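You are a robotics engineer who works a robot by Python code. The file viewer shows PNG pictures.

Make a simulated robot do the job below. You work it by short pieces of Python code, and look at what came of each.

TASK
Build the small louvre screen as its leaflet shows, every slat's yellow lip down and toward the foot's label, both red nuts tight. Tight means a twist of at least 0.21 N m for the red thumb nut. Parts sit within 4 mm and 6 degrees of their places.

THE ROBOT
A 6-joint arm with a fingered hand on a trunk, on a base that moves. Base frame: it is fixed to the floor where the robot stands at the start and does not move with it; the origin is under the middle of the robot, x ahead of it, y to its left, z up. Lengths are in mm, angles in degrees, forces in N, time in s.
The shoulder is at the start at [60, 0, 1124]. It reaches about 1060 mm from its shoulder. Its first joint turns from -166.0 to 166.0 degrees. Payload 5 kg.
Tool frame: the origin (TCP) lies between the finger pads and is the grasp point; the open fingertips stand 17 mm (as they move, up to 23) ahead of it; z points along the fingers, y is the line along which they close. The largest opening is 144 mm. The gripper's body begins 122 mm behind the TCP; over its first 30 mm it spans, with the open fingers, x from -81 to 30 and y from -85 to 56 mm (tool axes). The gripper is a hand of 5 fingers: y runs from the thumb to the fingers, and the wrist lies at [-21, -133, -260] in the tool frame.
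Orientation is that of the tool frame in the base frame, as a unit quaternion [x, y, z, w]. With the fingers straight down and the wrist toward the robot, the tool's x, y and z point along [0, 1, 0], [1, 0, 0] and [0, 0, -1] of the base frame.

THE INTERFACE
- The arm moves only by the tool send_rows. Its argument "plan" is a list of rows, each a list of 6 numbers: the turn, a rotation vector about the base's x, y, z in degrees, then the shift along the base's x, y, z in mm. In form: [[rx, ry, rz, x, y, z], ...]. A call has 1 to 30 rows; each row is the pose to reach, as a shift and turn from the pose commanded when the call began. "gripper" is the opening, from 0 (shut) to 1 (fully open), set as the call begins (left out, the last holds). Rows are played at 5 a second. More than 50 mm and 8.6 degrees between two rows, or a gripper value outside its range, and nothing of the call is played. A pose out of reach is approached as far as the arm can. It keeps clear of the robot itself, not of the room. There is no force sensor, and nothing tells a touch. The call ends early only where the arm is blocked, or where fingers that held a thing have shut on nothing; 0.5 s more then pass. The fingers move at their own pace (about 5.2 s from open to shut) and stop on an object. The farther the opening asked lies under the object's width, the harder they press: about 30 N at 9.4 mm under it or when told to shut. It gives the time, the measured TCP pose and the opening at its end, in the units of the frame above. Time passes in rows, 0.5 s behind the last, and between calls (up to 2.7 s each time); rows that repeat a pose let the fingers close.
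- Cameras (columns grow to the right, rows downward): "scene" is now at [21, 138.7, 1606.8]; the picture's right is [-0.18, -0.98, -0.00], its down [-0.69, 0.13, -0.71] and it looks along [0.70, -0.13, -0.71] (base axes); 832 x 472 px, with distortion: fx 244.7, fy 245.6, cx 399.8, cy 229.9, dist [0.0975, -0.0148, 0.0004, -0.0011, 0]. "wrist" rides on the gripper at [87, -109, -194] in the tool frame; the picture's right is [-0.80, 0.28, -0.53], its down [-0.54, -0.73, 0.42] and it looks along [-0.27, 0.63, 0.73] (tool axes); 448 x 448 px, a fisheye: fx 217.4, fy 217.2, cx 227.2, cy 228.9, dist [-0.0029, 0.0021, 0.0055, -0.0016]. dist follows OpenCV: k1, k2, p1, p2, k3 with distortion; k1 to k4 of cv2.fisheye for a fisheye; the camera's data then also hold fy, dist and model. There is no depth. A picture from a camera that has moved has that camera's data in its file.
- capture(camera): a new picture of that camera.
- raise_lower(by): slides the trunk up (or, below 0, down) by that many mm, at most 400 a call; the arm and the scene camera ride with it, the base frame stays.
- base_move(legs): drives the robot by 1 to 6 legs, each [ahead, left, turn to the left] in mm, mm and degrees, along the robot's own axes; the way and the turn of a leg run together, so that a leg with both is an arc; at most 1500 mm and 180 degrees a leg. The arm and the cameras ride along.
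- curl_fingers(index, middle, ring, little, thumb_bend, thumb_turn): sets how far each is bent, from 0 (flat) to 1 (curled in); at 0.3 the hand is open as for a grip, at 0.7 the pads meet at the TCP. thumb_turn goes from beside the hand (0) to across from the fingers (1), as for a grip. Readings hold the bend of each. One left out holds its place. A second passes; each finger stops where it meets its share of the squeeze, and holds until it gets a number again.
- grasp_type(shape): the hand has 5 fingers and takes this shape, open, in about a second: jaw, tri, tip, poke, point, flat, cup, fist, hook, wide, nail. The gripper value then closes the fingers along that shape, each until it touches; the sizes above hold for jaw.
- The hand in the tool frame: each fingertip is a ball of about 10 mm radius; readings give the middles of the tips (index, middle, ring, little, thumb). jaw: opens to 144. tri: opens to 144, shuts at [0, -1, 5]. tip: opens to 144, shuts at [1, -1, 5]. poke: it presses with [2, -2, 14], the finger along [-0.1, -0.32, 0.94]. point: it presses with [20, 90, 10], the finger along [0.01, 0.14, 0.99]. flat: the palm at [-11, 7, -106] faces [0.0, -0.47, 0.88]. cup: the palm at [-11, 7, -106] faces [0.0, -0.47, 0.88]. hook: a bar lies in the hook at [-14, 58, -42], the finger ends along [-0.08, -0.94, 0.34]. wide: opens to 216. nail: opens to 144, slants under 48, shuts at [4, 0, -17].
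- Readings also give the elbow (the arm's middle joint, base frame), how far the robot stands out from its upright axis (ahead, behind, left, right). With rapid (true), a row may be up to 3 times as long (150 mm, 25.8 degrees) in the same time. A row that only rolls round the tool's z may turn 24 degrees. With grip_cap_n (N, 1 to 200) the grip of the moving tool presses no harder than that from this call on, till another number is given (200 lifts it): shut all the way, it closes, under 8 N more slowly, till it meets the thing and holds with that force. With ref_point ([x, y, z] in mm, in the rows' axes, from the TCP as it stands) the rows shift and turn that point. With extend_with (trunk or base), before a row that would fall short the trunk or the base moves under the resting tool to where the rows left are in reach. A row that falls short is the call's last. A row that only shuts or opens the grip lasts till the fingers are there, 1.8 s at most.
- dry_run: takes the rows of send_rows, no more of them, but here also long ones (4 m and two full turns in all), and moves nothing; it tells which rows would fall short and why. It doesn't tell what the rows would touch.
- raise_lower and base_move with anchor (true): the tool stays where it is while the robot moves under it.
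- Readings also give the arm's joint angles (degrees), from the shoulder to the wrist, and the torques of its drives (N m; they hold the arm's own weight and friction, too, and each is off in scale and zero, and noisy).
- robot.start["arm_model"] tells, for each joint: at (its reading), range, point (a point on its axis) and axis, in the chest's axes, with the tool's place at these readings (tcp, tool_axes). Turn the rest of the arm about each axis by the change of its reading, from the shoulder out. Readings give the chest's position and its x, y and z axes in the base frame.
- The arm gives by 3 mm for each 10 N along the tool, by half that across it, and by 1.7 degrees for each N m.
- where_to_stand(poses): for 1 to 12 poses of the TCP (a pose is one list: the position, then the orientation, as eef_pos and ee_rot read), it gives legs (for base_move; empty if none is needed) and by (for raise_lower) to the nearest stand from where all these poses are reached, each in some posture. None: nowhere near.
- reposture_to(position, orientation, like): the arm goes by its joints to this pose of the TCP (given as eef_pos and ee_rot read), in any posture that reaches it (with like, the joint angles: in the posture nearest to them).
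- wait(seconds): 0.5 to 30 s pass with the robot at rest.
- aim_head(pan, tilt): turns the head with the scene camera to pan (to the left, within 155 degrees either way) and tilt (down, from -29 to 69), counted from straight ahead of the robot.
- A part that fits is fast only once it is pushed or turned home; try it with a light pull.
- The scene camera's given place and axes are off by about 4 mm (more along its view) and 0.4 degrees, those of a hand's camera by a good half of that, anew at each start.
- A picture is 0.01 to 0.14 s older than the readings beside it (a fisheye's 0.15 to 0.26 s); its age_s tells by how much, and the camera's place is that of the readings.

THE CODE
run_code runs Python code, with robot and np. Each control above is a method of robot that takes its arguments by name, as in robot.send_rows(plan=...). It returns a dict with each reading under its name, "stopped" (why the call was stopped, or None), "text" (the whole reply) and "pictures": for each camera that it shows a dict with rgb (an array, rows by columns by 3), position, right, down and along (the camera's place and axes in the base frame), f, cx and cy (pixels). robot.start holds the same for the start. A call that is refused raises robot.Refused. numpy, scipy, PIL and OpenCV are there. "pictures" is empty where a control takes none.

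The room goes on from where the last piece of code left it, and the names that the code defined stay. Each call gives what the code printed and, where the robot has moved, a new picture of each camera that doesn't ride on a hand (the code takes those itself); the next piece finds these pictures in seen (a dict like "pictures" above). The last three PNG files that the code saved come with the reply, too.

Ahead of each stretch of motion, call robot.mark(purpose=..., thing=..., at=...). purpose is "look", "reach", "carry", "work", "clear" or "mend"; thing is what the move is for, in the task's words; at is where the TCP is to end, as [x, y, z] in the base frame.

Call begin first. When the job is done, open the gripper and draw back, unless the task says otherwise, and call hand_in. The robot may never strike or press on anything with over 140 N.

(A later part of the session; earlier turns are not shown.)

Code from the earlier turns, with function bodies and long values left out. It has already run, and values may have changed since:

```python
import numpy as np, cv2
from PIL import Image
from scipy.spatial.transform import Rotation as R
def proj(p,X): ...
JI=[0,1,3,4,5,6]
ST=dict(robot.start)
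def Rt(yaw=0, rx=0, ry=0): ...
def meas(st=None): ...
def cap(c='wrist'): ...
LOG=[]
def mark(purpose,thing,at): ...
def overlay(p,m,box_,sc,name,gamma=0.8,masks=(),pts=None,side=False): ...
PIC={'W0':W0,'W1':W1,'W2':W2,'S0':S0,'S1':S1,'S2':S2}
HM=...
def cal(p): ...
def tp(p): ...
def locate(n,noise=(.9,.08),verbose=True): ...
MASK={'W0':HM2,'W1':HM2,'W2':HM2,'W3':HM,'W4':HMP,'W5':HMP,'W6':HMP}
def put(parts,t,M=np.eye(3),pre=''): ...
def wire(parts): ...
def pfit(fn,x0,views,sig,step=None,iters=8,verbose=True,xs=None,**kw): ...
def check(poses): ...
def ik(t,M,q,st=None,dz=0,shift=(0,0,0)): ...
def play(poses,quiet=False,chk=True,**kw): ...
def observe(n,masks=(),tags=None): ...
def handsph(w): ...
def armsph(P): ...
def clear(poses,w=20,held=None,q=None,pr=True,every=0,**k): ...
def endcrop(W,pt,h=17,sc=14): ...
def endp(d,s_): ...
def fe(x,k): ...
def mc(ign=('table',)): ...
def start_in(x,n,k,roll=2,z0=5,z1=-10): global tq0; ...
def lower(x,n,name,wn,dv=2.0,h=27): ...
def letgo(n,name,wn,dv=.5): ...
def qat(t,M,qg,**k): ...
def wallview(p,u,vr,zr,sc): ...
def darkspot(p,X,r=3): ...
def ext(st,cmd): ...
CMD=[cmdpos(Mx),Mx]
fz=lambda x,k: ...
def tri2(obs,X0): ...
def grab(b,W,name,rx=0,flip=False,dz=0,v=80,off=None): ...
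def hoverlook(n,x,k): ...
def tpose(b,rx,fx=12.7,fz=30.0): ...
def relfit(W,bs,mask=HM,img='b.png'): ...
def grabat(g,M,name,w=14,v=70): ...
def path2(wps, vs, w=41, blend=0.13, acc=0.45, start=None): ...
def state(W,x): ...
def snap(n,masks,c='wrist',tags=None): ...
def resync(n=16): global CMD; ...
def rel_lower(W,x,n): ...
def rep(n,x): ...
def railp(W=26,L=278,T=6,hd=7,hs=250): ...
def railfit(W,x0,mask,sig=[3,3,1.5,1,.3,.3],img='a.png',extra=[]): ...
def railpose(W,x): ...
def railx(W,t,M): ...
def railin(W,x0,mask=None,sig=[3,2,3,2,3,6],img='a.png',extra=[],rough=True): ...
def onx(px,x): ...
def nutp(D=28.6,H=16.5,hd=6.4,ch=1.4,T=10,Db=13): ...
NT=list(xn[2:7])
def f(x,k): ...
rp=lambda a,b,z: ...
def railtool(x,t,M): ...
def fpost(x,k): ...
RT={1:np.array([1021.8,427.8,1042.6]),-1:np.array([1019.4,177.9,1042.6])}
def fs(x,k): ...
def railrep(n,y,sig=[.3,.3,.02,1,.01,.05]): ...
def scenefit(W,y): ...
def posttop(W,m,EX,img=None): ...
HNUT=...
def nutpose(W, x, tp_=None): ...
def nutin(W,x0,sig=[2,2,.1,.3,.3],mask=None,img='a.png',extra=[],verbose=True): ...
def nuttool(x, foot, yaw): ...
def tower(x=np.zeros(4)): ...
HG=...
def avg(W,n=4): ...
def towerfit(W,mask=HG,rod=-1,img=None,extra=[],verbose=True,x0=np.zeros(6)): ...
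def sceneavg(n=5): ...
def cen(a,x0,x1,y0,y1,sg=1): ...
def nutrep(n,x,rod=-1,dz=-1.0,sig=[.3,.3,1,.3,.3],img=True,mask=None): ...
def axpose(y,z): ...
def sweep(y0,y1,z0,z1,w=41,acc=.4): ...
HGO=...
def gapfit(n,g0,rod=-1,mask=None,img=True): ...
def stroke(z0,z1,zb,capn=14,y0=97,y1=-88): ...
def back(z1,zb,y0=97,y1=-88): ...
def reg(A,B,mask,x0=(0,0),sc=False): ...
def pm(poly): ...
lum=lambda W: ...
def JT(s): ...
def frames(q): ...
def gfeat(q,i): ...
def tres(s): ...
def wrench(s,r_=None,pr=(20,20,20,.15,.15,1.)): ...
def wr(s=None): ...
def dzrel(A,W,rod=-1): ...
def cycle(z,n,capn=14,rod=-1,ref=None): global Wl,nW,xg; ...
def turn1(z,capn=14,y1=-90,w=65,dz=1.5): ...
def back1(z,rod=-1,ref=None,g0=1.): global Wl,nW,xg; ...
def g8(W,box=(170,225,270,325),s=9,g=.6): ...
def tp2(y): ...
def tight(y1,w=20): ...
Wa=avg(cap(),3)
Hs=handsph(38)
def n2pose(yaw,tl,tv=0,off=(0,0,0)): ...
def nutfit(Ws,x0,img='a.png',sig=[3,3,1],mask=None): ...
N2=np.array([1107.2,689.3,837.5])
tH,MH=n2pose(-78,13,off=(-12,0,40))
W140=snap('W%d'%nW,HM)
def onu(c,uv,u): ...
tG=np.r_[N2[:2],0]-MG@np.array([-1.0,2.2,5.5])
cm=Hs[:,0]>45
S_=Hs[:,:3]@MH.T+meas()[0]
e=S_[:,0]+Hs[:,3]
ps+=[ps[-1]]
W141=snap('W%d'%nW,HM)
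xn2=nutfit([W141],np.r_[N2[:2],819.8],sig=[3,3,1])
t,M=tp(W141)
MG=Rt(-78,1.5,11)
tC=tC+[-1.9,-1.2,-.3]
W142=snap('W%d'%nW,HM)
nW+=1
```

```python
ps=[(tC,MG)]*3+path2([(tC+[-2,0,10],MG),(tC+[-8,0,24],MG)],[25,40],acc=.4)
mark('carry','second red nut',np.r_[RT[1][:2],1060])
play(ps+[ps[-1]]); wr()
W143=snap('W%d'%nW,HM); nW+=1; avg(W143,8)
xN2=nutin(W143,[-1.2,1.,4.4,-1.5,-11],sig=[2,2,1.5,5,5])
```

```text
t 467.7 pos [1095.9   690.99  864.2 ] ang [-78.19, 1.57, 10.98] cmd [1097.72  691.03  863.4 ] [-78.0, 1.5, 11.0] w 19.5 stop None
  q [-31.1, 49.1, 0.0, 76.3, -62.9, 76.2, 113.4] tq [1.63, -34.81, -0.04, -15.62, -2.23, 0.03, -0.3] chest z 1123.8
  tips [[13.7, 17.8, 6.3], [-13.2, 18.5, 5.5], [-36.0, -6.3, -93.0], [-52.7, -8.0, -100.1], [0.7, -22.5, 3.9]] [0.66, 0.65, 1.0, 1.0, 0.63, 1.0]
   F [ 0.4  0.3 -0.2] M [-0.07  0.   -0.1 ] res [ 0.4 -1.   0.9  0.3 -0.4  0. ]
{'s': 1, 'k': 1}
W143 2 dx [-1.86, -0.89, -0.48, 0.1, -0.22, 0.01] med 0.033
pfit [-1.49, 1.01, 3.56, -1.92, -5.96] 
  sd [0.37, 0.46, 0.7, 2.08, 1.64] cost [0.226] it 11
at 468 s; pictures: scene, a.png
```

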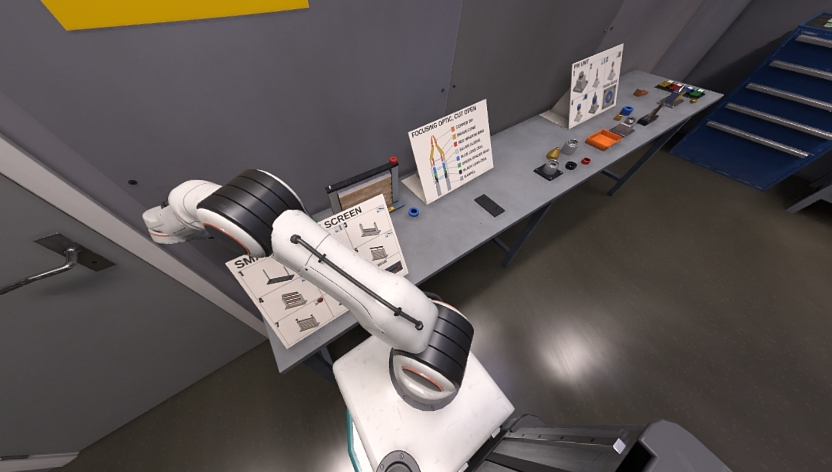

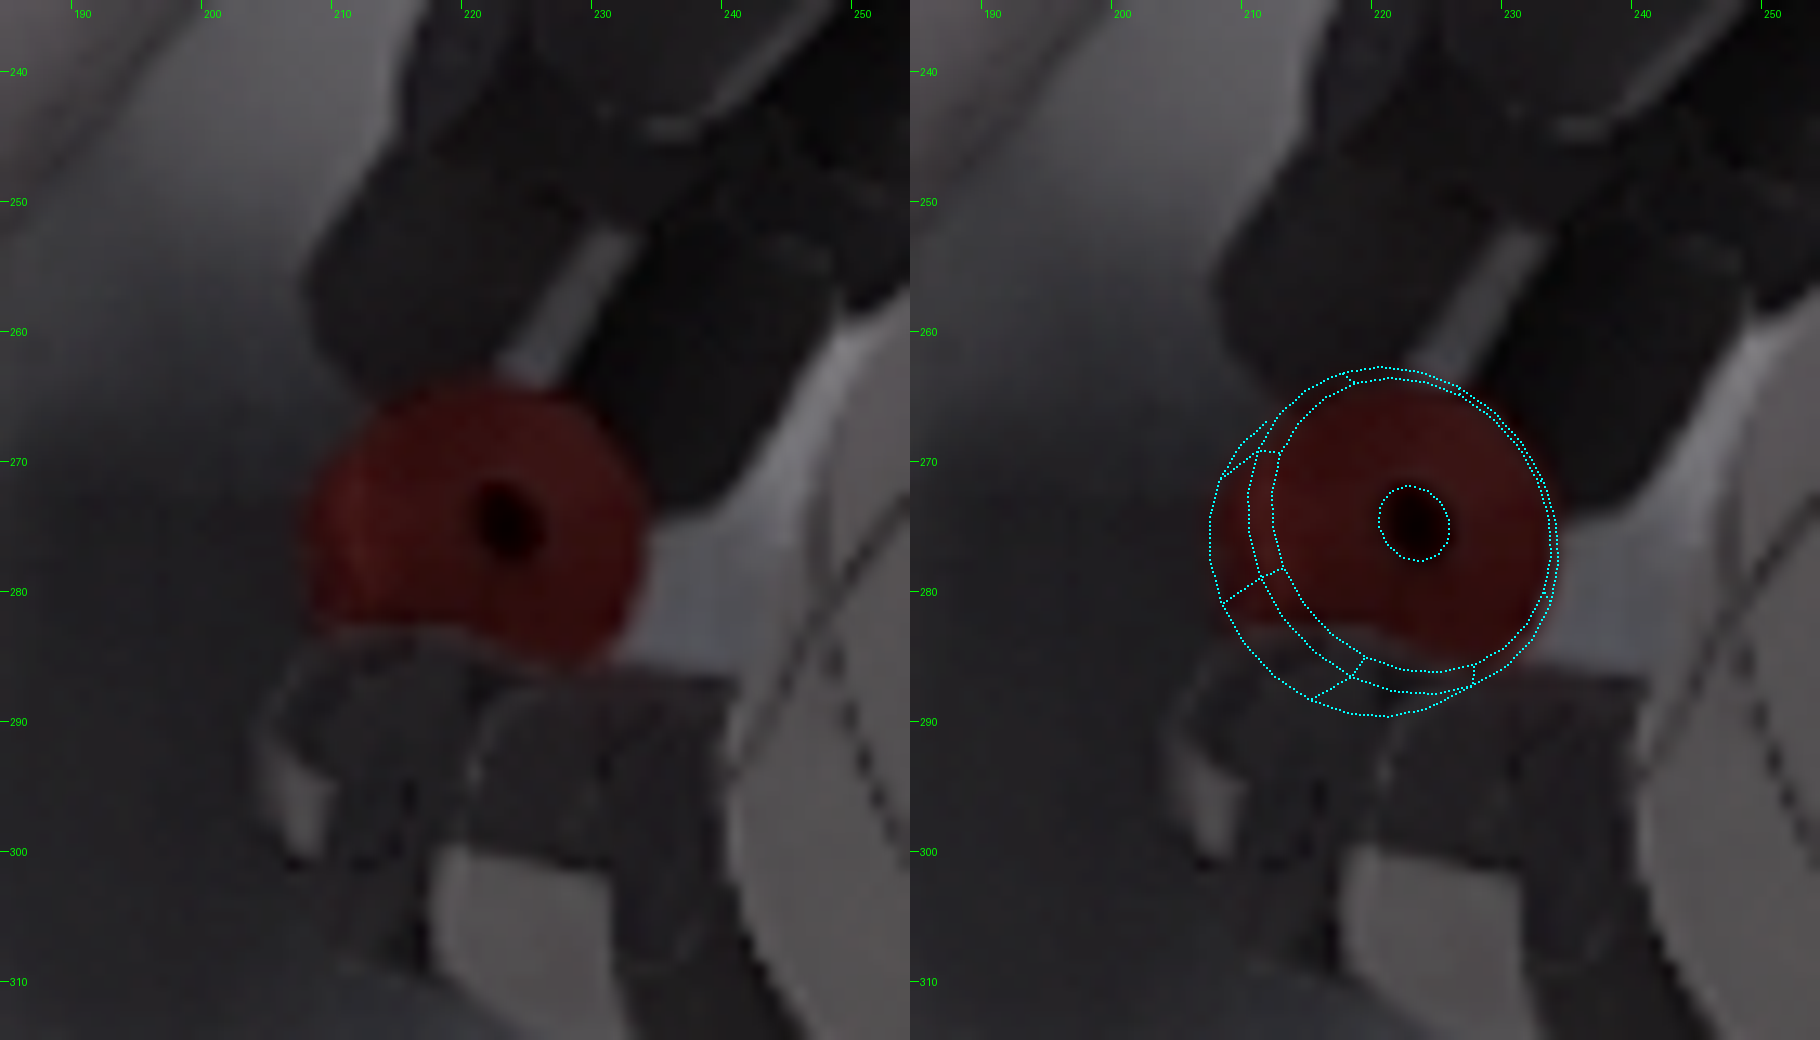

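```python
xN2=np.array([-1.4,1.0,3.8,-1.5,-8.])
for y in(97,85,75,70,60):
    t,M=nuttool(xN2,RT[1]+[0,0,21],y); q,e,P=ik(t,M,np.array([14,33,0,73,0,108,-152.])); a=armsph(P); H=handsph(20)
    print(y,q[JI].round(),'arm ext',(a[:,0]+a[:,3]).max().round(),'hand',((H[:,:3]@M.T+t)[:,0]+H[:,3]).max().round())
print([ext(s,c) for s,c in LOG if 349<s['time_s']<352])
tH,MH=nuttool(xN2,RT[1]+[0,0,21],68)
ps=path2([([1075,680,935],Rt(-70,1.5,10)),([1035,585,1065],Rt(-38,1.5,8)),([1022,470,1098],Rt(15,1.5,8)),(tH,MH)],[130,170,150,80],w=38,blend=.35,acc=.6)
clear(ps,20,every=3,held=np.array([[-1.4,1,12,17.]])); print(check(ps))
```

```text
97 [  14.   40.   58.  -13.  125. -152.] arm ext 1149.0 hand 1118.0
85 [  15.   36.   66.   -4.  113. -138.] arm ext 1123.0 hand 1117.0
75 [  16.   32.   72.    3.  104. -127.] arm ext 1101.0 hand 1122.0
70 [  17.   30.   75.    6.   99. -122.] arm ext 1089.0 hand 1124.0
60 [  17.   26.   81.   11.   90. -112.] arm ext 1065.0 hand 1125.0
[(np.float64(1125.4), np.float64(1093.3), np.float64(1110.9)), (np.float64(1124.4), np.float64(1093.3), np.float64(1110.9))]
0 [1096.45  690.41  867.41] [-77.55   1.5   10.94] [-30.83  48.6   76.64 -62.88  75.9  112.59] elbow [ 692.96  617.14 1327.82] wrist [1000.39  798.97 1122.17]
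3 [1078.47  677.97  924.27] [-70.34   1.46  10.14] [-30.2   38.34  85.46 -62.81  72.49 106.64] elbow [ 659.05  593.96 1376.52] wrist [ 972.81  774.96 1179.9 ]
6 [1054.4   631.08 1001.95] [-53.52   1.36   8.97] [-25.3   21.54  99.61 -60.3   60.47  91.55] elbow [ 593.1   539.53 1438.24] wrist [ 929.12  696.77 1258.68]
9 [1035.07  575.59 1063.73] [-33.21   1.48   8.07] [-15.9    7.9  108.35 -46.97  45.46  62.81] elbow [ 526.72  492.7  1468.77] wrist [ 897.39  596.77 1321.65]
12 [1028.33  526.03 1081.92] [-10.82   1.5    8.  ] [ -3.33   3.65 110.75 -12.27  34.02  10.64] elbow [ 504.09  472.41 1474.37] wrist [ 893.14  493.53 1339.97]
15 [1023.22  479.64 1094.33] [11.76  1.5   8.  ] [  8.45   6.5  105.61  17.12  45.86 -47.52] elbow [ 520.62  457.19 1470.9 ] wrist [ 910.87  397.75 1352.38]
18 [1021.52  454.44 1093.33] [34.34  1.5   8.  ] [ 14.54  14.33  95.91  20.31  65.8  -82.24] elbow [ 563.94  437.12 1456.9 ] wrist [ 949.23  335.71 1351.38]
21 [1020.95  436.28 1087.87] [56.92  1.5   8.  ] [  16.77   23.96   83.41   12.9    86.74 -108.07] elbow [ 614.14  416.63 1431.22] wrist [ 999.8   298.91 1345.92]
24 [1020.67  427.29 1085.16] [68.1  1.5  8. ] [  16.98   28.93   76.45    7.03   97.42 -120.12] elbow [ 638.73  408.31 1414.51] wrist [1026.57  288.43 1343.21]
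25 rows;  clear {('hand', 'wall'): (6, 0), ('hand', 'table'): (30, 0), ('part', 'wall'): (39, 0), ('part', 'table'): (19, 0), ('part', 'rodL'): (13, 24), ('part', 'rail'): (27, 23), ('hand', 'rodL'): (29, 24), ('part', 'postL'): (39, 24), ('hand', 'rail'): (39, 24)} 
  qmin [ -30.83    3.65   76.45  -62.9    34.02 -120.12] qmax [ 16.98  48.6  110.79  20.87  97.42 112.59] qend [  16.98   28.93   76.45    7.03   97.42 -120.12] maxstep [ 4.35  5.88  4.9  14.09  7.08 21.94]
True
at 468 s; pictures: scene
```

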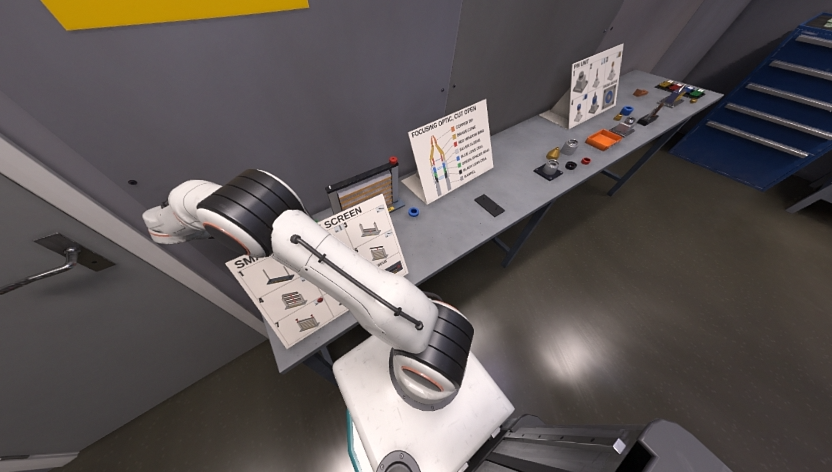

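```python
tH,MH=nuttool(xN2,RT[1]+[0,0,21],76)
ps=path2([([1075,680,935],Rt(-66,1.5,10)),([1035,585,1065],Rt(-33,1.5,8)),([1022,470,1098],Rt(20,1.5,8)),(tH,MH)],[130,170,150,80],w=36,blend=.35,acc=.6); ps+=[ps[-1]]
clear(ps,20,held=np.array([[-1.4,1,12,17.]]))
mark('carry','second red nut',tH-[0,0,26])
play(ps); wr(); print(ext(ST,CMD))
W144=snap('W%d'%nW,HM); nW+=1; avg(W144,8)
xa=nutin(W144,xN2,sig=[2,2,1.5,5,5])
Image.fromarray(g8(W144,(0,0,448,448),2,.8)).save('b.png')
```

```text
27 rows;  clear {('hand', 'wall'): (6, 0), ('hand', 'table'): (30, 0), ('part', 'wall'): (39, 0), ('part', 'table'): (19, 0), ('part', 'rodL'): (13, 25), ('part', 'rail'): (27, 24), ('hand', 'rodL'): (29, 26), ('hand', 'rail'): (39, 26), ('part', 'postL'): (39, 26)} 
  qmin [ -30.82    4.08   71.54  -62.96   33.97 -128.26] qmax [ 16.44  48.5  110.72  20.73 104.87 112.56] qend [  16.28   32.15   71.54    2.32  104.87 -128.26] maxstep [ 4.12  5.84  4.9  13.68  6.83 21.01]
t 473.4 pos [1021.05  426.71 1086.1 ] ang [75.83, 1.5, 8.03] cmd [1020.75  427.14 1085.16] [76.1, 1.5, 8.0] w 19.5 stop None
  q [16.1, 31.7, 0.0, 72.2, 2.7, 104.3, -127.7] tq [1.58, -31.23, 0.38, -17.03, 2.02, 1.54, -0.28] chest z 1123.8
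  tips [[13.7, 17.8, 6.3], [-13.2, 18.5, 5.5], [-36.0, -6.3, -93.0], [-52.7, -8.0, -100.1], [0.7, -22.5, 3.9]] [0.66, 0.65, 1.0, 1.0, 0.63, 1.0]
   F [-0.4  0.4 -0.4] M [-0.02  0.03 -0.03] res [ 0.2 -0.5  0.7  0.2 -0.1 -0.1]
(np.float64(1130.3), np.float64(1121.8), np.float64(1102.9))
{'l': 1, 'f': 2, 't': 1, 's': 9, 'k': 1}
W144 14 dx [0.17, -0.04, 0.77, -0.21, 0.13, 0.03] med 0.094
pfit [-2.25, 2.54, 5.97, 1.8, -14.75] 
  sd [0.11, 0.14, 0.23, 0.55, 0.6] cost [0.913] it 11
at 473 s; pictures: scene, a.png, b.png
```

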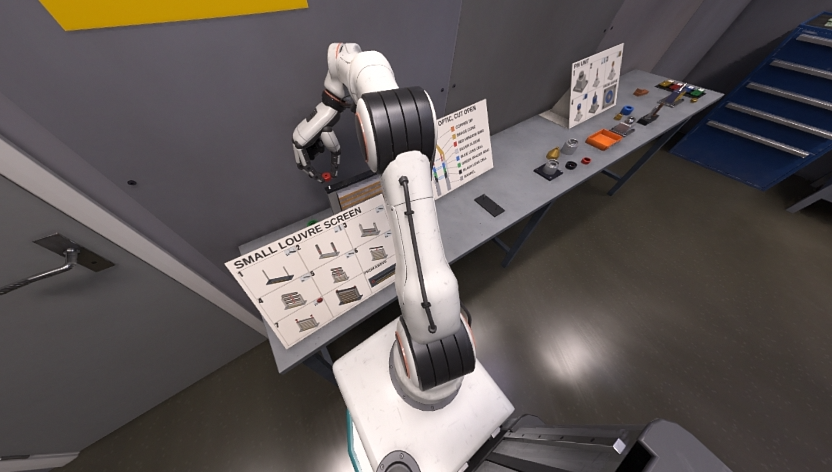

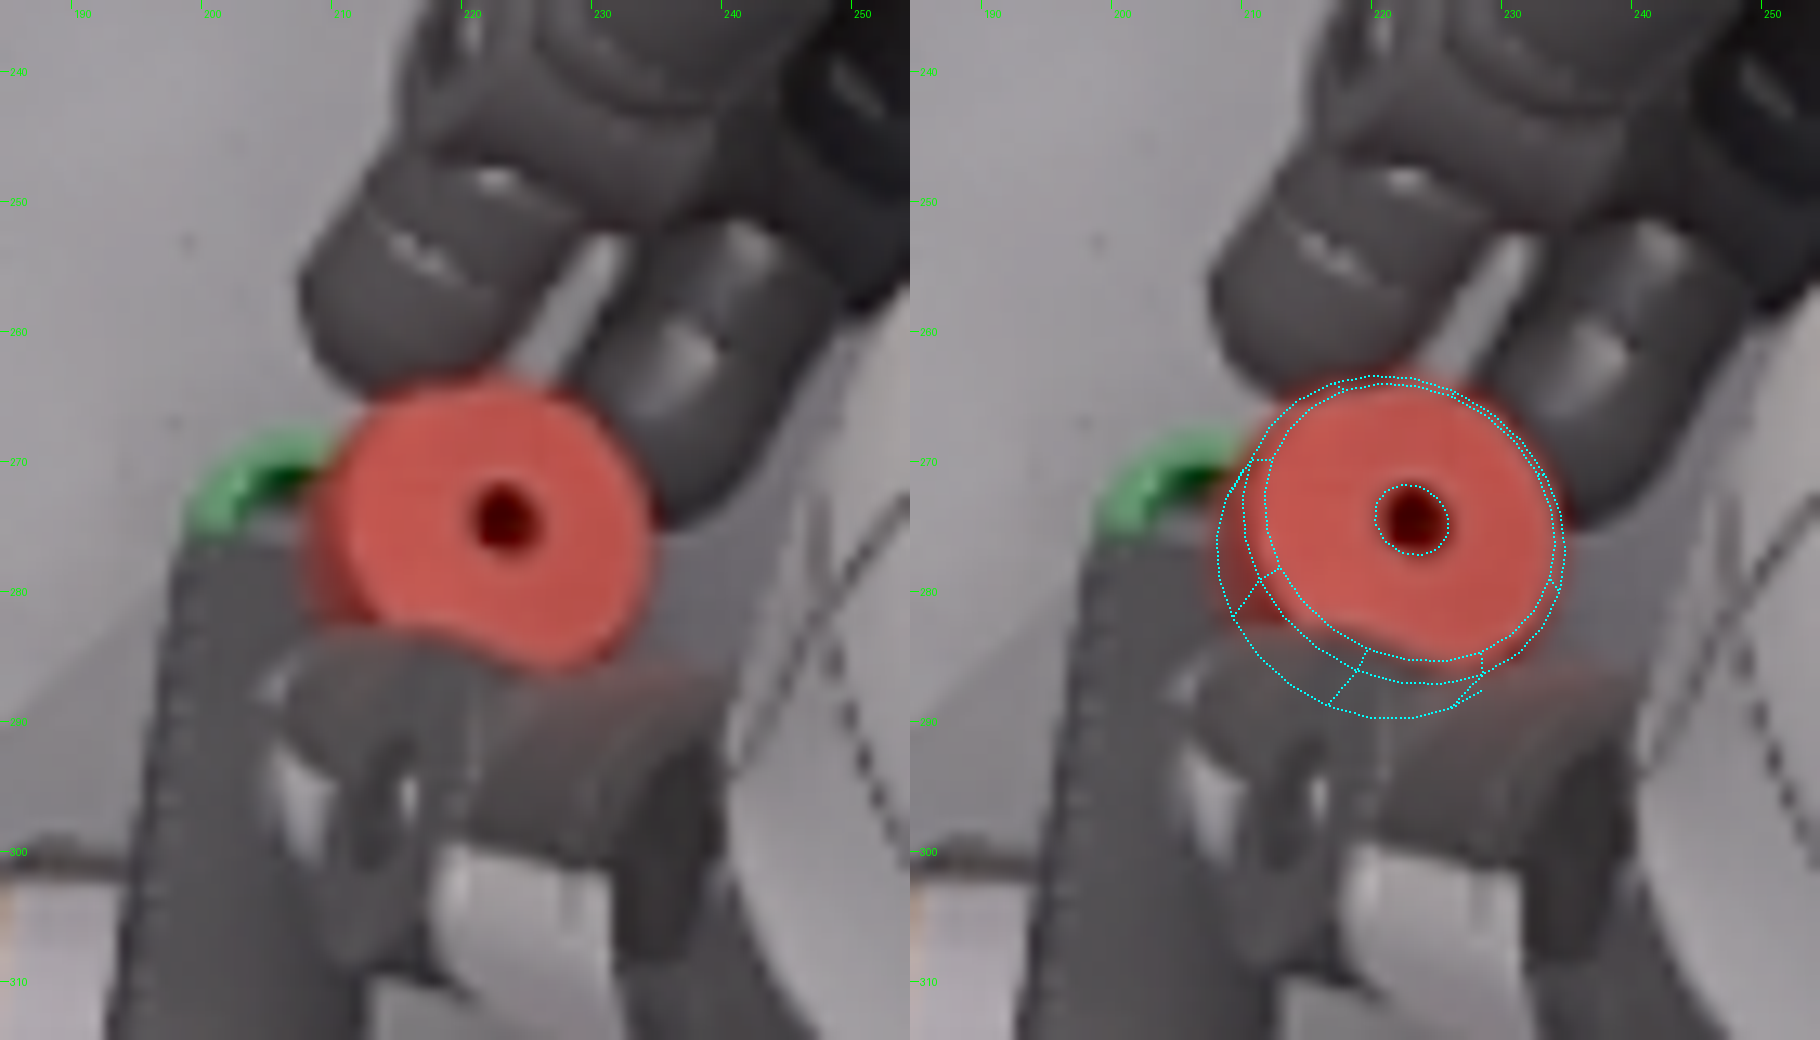

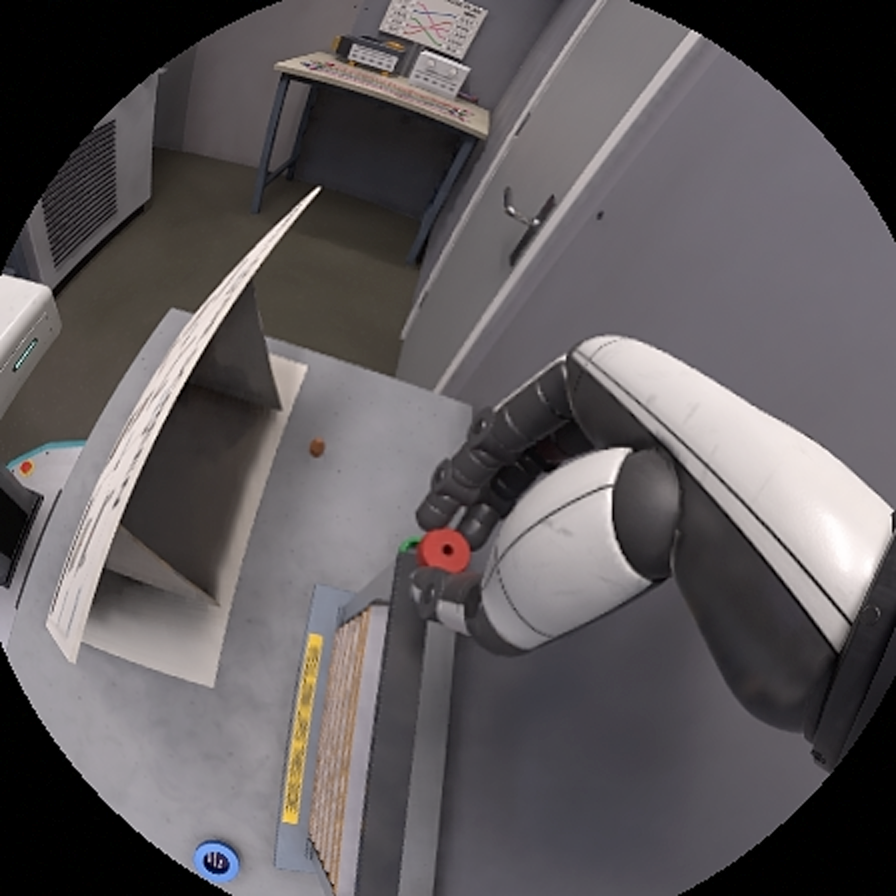

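```python
print(HNUT); print(HG)
im=g8(W144,(195,250,250,305),16,.7)
for P in HNUT: cv2.polylines(im,[((np.array(P)+.5-[195,250])*16).astype(np.int32)],True,(0,255,0),1)
S=cap('scene'); S['rgb']=np.mean([cap('scene')['rgb'] for i in range(8)],0).round().astype(np.uint8); PIC['S41']=S; MASK['S41']=[]
print(observe('S41',[])); locate('S41',noise=(1.,.1)); S41=S
Image.fromarray(np.hstack([im,g8(S,(300,155,355,210),16,.7)])).save('b.png')
for nm,W,x0,mk in(('137',PIC['W137'],[-.57,2.82,2.82,0,0],HGO),('135',PIC['W135'],[-2.6,1.9,1.7,0,0],HGO),('141',W141,[-3,3.7,4.2,-2,-12],HGO),('Wa',Wa,[-.57,2.82,2.2,0,0],None)):
    print(nm,x0,nutin(W,x0,sig=[3,3,3,5,5],mask=mk,img=None,verbose=False))
```

```text
[[(203, 290), (206, 283), (212, 280), (219, 280.5), (224, 283), (230, 284), (240, 282), (243, 270), (260, 240), (300, 200), (448, 240), (448, 400), (330, 330), (255, 330), (225, 318), (205, 308)]]
[[(205, 291), (207, 284), (207, 272), (210, 265), (207, 256), (213, 243), (216, 230), (224, 222), (246, 200), (283, 177), (300, 165), (448, 240), (448, 400), (345, 295), (330, 291), (290, 315), (266, 326), (255, 329), (240, 325), (228, 316), (209, 308), (204, 300)]]
{'o': 72, 'oo': 49, 'l': 38, 'h': 3, 'k': 1}
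S41 163 dx [-0.25, -0.11, -0.3, -0.02, 0.04, -0.0] med 0.042
137 [-0.57, 2.82, 2.82, 0, 0] [-2.15  4.73  5.98  0.95  1.49]
135 [-2.6, 1.9, 1.7, 0, 0] [-4.22  4.2   5.33  2.61 -1.94]
141 [-3, 3.7, 4.2, -2, -12] [-3.43  3.96  4.87 -1.5  -8.97]
Wa [-0.57, 2.82, 2.2, 0, 0] [-1.82  2.88  0.81  2.3  -0.48]
at 473 s; pictures: b.png
```

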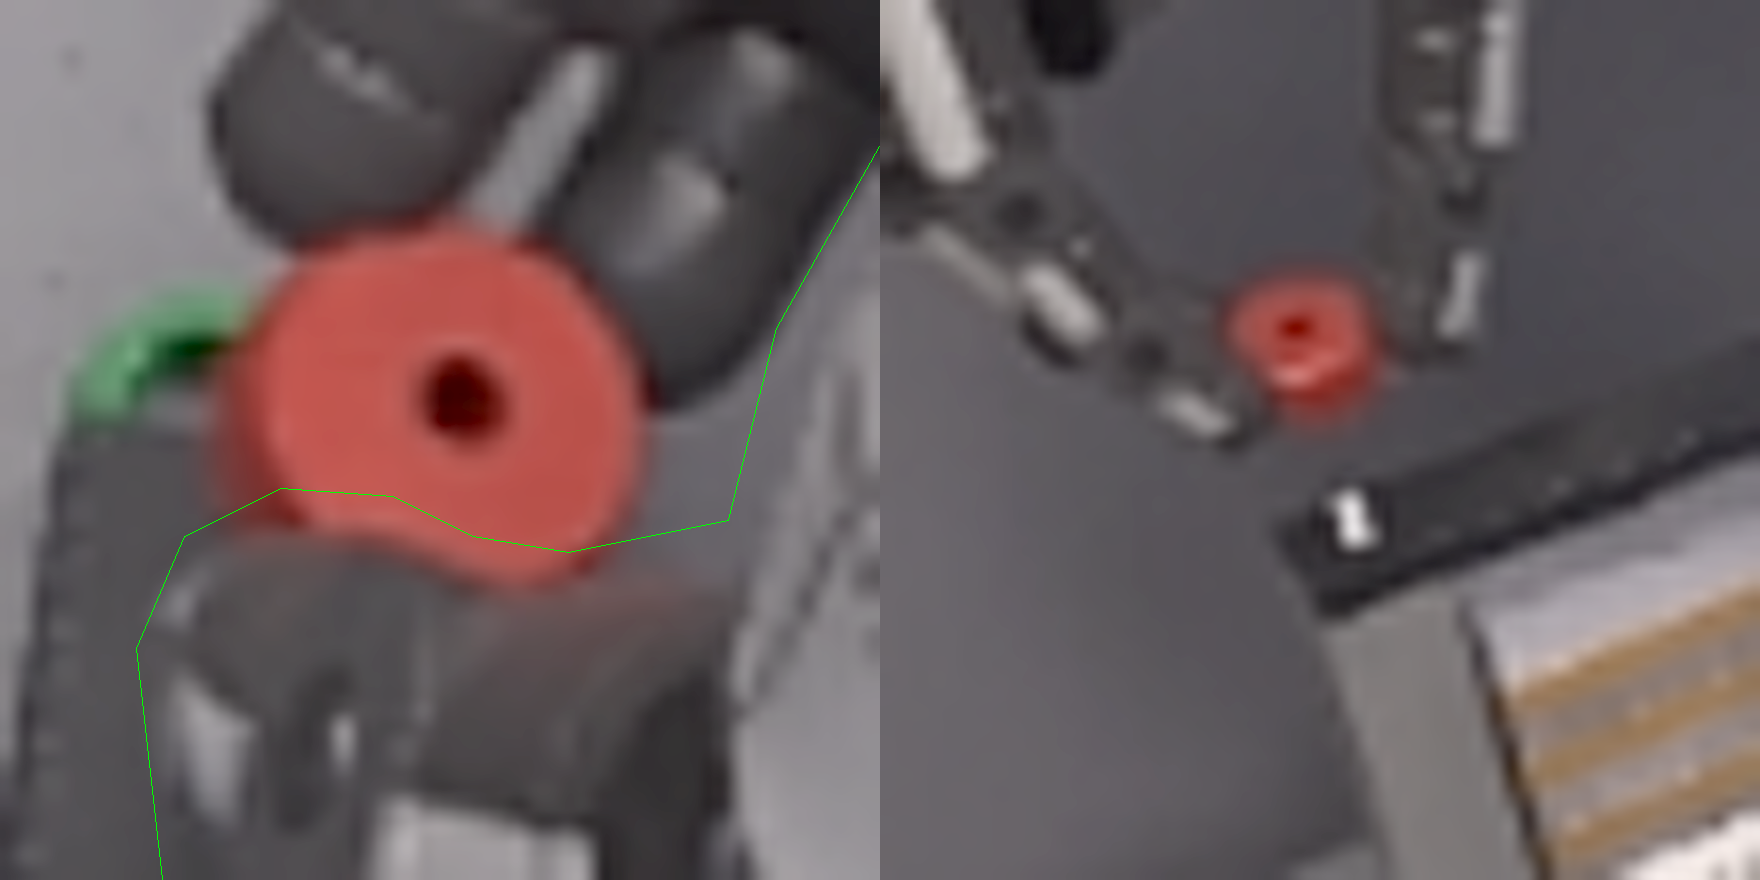

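```python
NT2=list(NT); NT0=list(NT); NT[0]=28.1
HG2=[[(196,267),(207,265),(206,256),(213,243),(216,230),(224,222),(246,200),(283,177),(300,165),(448,240),(448,400),(345,295),(330,291),(290,315),(266,326),(255,329),(240,325),(228,318),(209,309),(203,300),(203,287),(206,282),(206,276),(196,276)]]
xt=towerfit(W144,mask=HG2,rod=1,img='a.png')
for z in(2.,3.,4.):
    x=nutin(W144,[-1,1,z,0,-11],sig=[3,3,.05,5,5],img=None,verbose=False); ft,Mn=nutpose(W144,x); top=ft+Mn@[0,0,NT[1]]
    print(x,pfit.cost,'top',top-xt[:3],'foot-tip',ft-xt[:3]-RT[1],'scene px',proj(cal(S41),top-xt[:3]))
print('rod px',proj(cal(S41),RT[1]),proj(cal(S41),RT[1]-[0,0,7]))
L=lum(S41); print(L[172:179,322:330].round().astype(int)); print(L[183:191,326:333].round().astype(int))
f=lambda x,k: put(nutp(*NT),np.array(x[:3]),R.from_rotvec([x[3],x[4],0],degrees=True).as_matrix(),'N')
xs_=pfit(f,np.r_[RT[1]+[0,0,22],0,0],[(cal(S41),[])],[3,3,.5,6,6],step=[.5,.5,.5,2,2],iters=12)
overlay(cal(S41),wire(f(xs_,0)+tower()),(305,160,350,205),18,'b.png',gamma=.7,side=True)
```

```text
pfit [0.76, -0.49, 1.37, -0.21, 0.14, 0.08] 
  sd [0.03, 0.06, 0.07, 0.01, 0.02, 0.01] cost [0.512] it 9
[ -0.57   0.32   2.     2.18 -14.  ] [0.908] top [1020.96  427.88 1082.13] foot-tip [ 0.7  -1.44 22.08] scene px [325.28 175.29]
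[ -1.01   0.88   3.     1.66 -14.04] [0.907] top [1021.39  428.32 1081.06] foot-tip [ 1.18 -0.85 21.01] scene px [325.17 175.53]
[ -1.45   1.43   4.     1.11 -14.19] [0.909] top [1021.81  428.76 1080.  ] foot-tip [ 1.68 -0.27 19.94] scene px [325.07 175.78]
rod px [328.15 184.72] [328.65 186.33]
[[ 44  44  49  53  54  53  52  48]
 [ 45  60  67  71  71  73  74  63]
 [ 58  72  75  70  62  72  76  71]
 [ 68  72  70  35  35  68  76  74]
 [ 60  70  70  64  66  73  77  78]
 [ 48  57  69  67  79  97  89  67]
 [ 49  47  73 110 110  76  55  46]]
[[ 48  49  48  48  47  47  47]
 [ 49  48  43  44  46  44  40]
 [ 49  45  43  66  28  26  28]
 [ 46  39  99 192  52  23  29]
 [ 30  19  56 212  80  24  29]
 [ 25  22  43 191 122  34  29]
 [ 25  27  20  45  33  25  29]
 [ 28  28  28  30  26  28  21]]
pfit [1023.94, 425.38, 1064.84, -2.72, -11.75] 
  sd [0.76, 0.56, 0.45, 1.83, 2.28] cost [0.751] it 11
at 473 s; pictures: a.png, b.png
```

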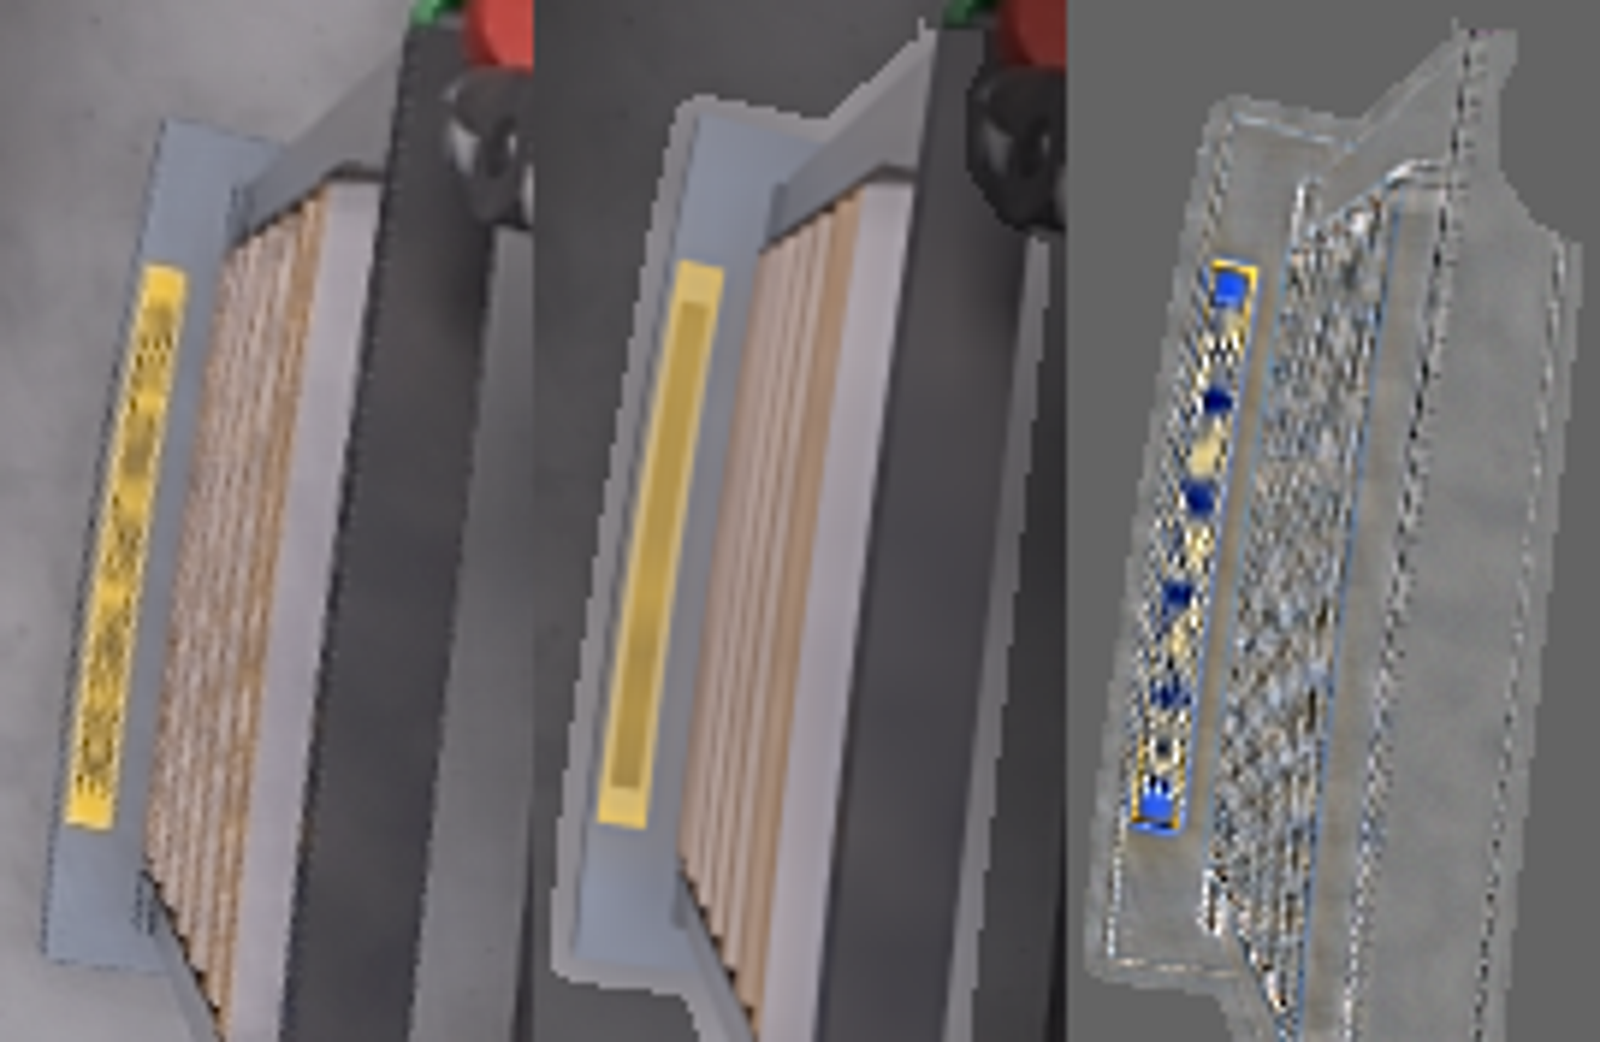

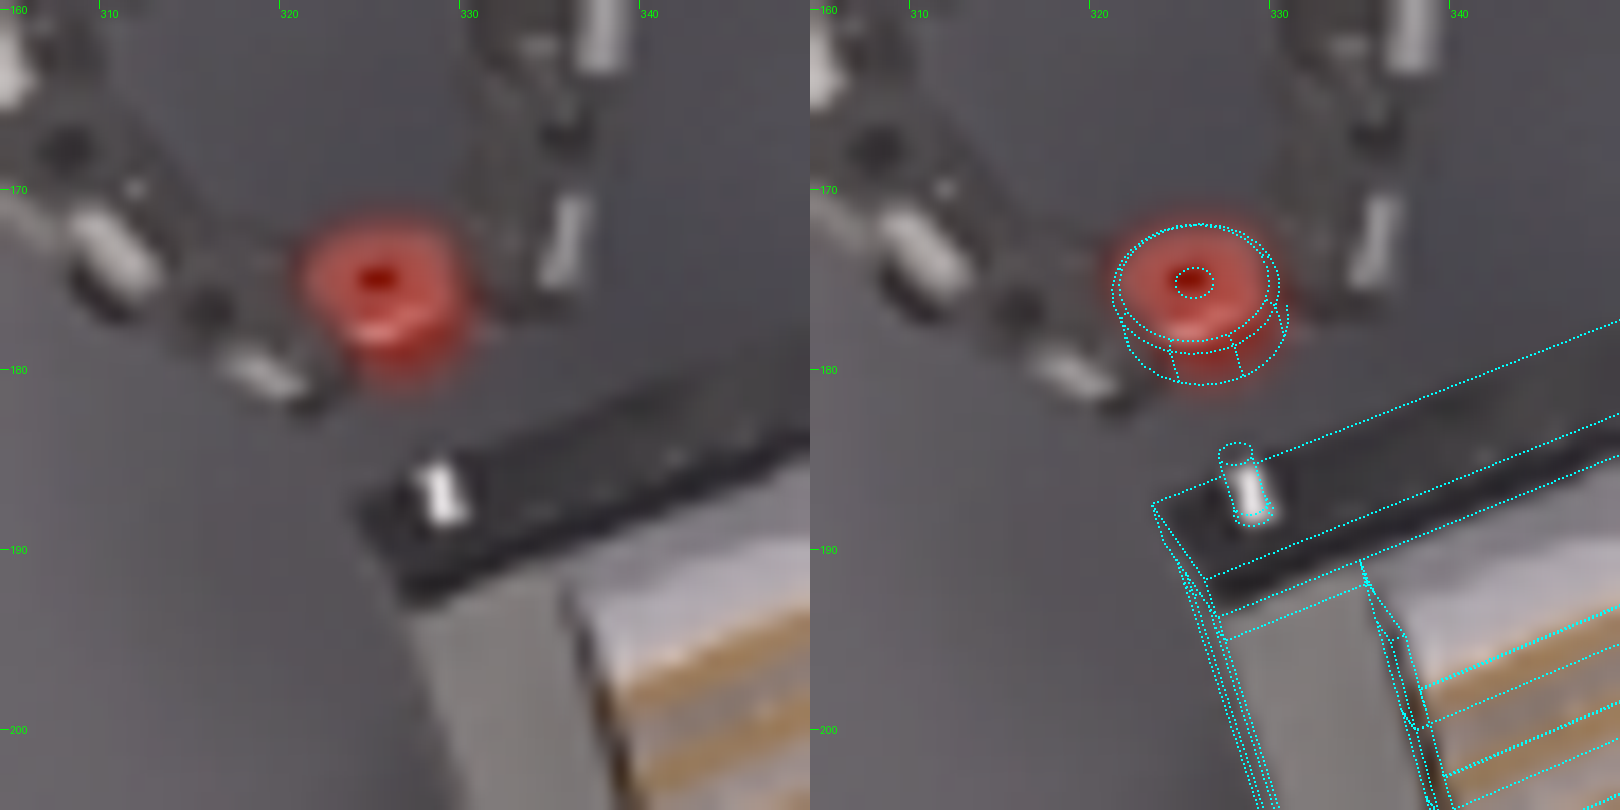

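```python
xN2=nutin(W144,[-.7,.5,2.3,0,-12.5],sig=[3,3,.05,.05,.05],img=None,verbose=False); print(xN2)
ft,Mn=nutpose(W144,xN2); print('foot-tip',ft-xt[:3]-RT[1])
OFFL=tp(W144)[0]-xt[:3]-CMD[0]; print('true-cmd',OFFL)
t1,M1=nuttool(xN2,RT[1]+[0,0,2.5]-OFFL,69)
H=handsph(20)
for y in(69,60,50,40,20,0,-40,-80,-100):
    t,M=nuttool(xN2,RT[1]-[0,0,5],y); q,e,P=ik(t,M,np.array([14,33,0,73,0,108,-152.]) if y>30 else q); a=armsph(P); S_=H[:,:3]@M.T+t
    print(y,q[JI].round(),'arm ext',(a[:,0]+a[:,3]).max().round(),'hand',(S_[:,0]+H[:,3]).max().round())
ps=path2([(t1,M1)],[25],w=12,acc=.4); ps+=[ps[-1]]
mark('carry','second red nut',t1-[0,0,10])
play(ps); wr(); print(ext(ST,CMD))
W145=snap('W%d'%nW,HM); nW+=1; avg(W145,6)
xt=towerfit(W145,mask=HG2,rod=1)
print('foot-tip',nutpose(W145,xN2)[0]-xt[:3]-RT[1],'true-cmd',tp(W145)[0]-xt[:3]-CMD[0])
print(nutin(W145,xN2,sig=[3,3,.05,5,5]))
def scn(n):
    S=cap('scene'); S['rgb']=np.mean([cap('scene')['rgb'] for i in range(6)],0).round().astype(np.uint8); PIC[n]=S; MASK[n]=[]; observe(n,[]); locate(n,noise=(1.,.1)); return S
S42=scn('S42'); ft,Mn=nutpose(W145,xN2)
overlay(cal(S42),wire(put(nutp(*NT),ft-xt[:3],Mn,'N')+tower()),(305,160,350,205),18,'b.png',gamma=.7,side=True)
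```

```text
[ -0.73   0.36   2.29   0.   -12.5 ]
foot-tip [ 0.55 -0.69 21.7 ]
true-cmd [-0.13  0.56 -0.97]
69 [  17.   34.   74.    7.  101. -122.] arm ext 1104.0 hand 1130.0
60 [  18.   30.   80.   12.   92. -113.] arm ext 1080.0 hand 1130.0
50 [  19.   26.   86.   18.   83. -104.] arm ext 1055.0 hand 1128.0
40 [ 19.  21.  93.  23.  74. -95.] arm ext 1035.0 hand 1122.0
20 [ 18.  14. 103.  29.  55. -75.] arm ext 1000.0 hand 1105.0
0 [ 14.   7. 112.  28.  37. -47.] arm ext 972.0 hand 1098.0
-40 [  1.   2. 118. -39.  32.  58.] arm ext 952.0 hand 1089.0
-80 [-10.  11. 107. -64.  69.  98.] arm ext 984.0 hand 1072.0
-100 [-12.  18.  97. -66.  88. 105.] arm ext 1027.0 hand 1113.0
t 475.4 pos [1022.86  427.3  1067.6 ] ang [69.07, 0.26, 12.34] cmd [1021.6   426.98 1066.04] [69.0, -0.0, 12.5] w 19.9 stop None
  q [17.3, 33.6, 0.0, 72.9, 6.1, 102.1, -121.7] tq [1.3, -32.33, 0.24, -17.03, 2.22, 1.52, -0.37] chest z 1123.8
  tips [[12.7, 15.6, 5.7], [-12.1, 19.3, 4.7], [-36.0, -6.3, -93.0], [-52.7, -8.0, -100.1], [0.3, -23.3, 3.5]] [0.66, 0.66, 1.0, 1.0, 0.63, 1.0]
   F [ 0.2  0.6 -0.1] M [-0.06  0.02  0.02] res [ 0.5  0.   0.4  0.3  0.  -0.1]
(np.float64(1139.4), np.float64(1129.8), np.float64(1103.7))
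{'f': 2, 't': 1, 's': 8, 'k': 2}
W145 13 dx [-0.09, 0.89, 0.45, -0.05, 0.07, 0.12] med 0.081
pfit [0.41, -0.25, 0.08, -0.12, 0.12, -0.02] 
  sd [0.03, 0.06, 0.08, 0.01, 0.02, 0.01] cost [0.525] it 9
foot-tip [ 1.29 -0.58  3.28] true-cmd [ 1.12 -0.   -0.19]
pfit [-0.92, 0.12, 2.3, -0.93, -11.31] 
  sd [0.06, 0.07, 0.05, 0.58, 0.6] cost [0.852] it 2
[ -0.92   0.12   2.3   -0.93 -11.31]
S42 161 dx [-0.31, -0.09, -0.28, -0.02, 0.04, -0.0] med 0.042
at 475 s; pictures: scene, a.png, b.png
```

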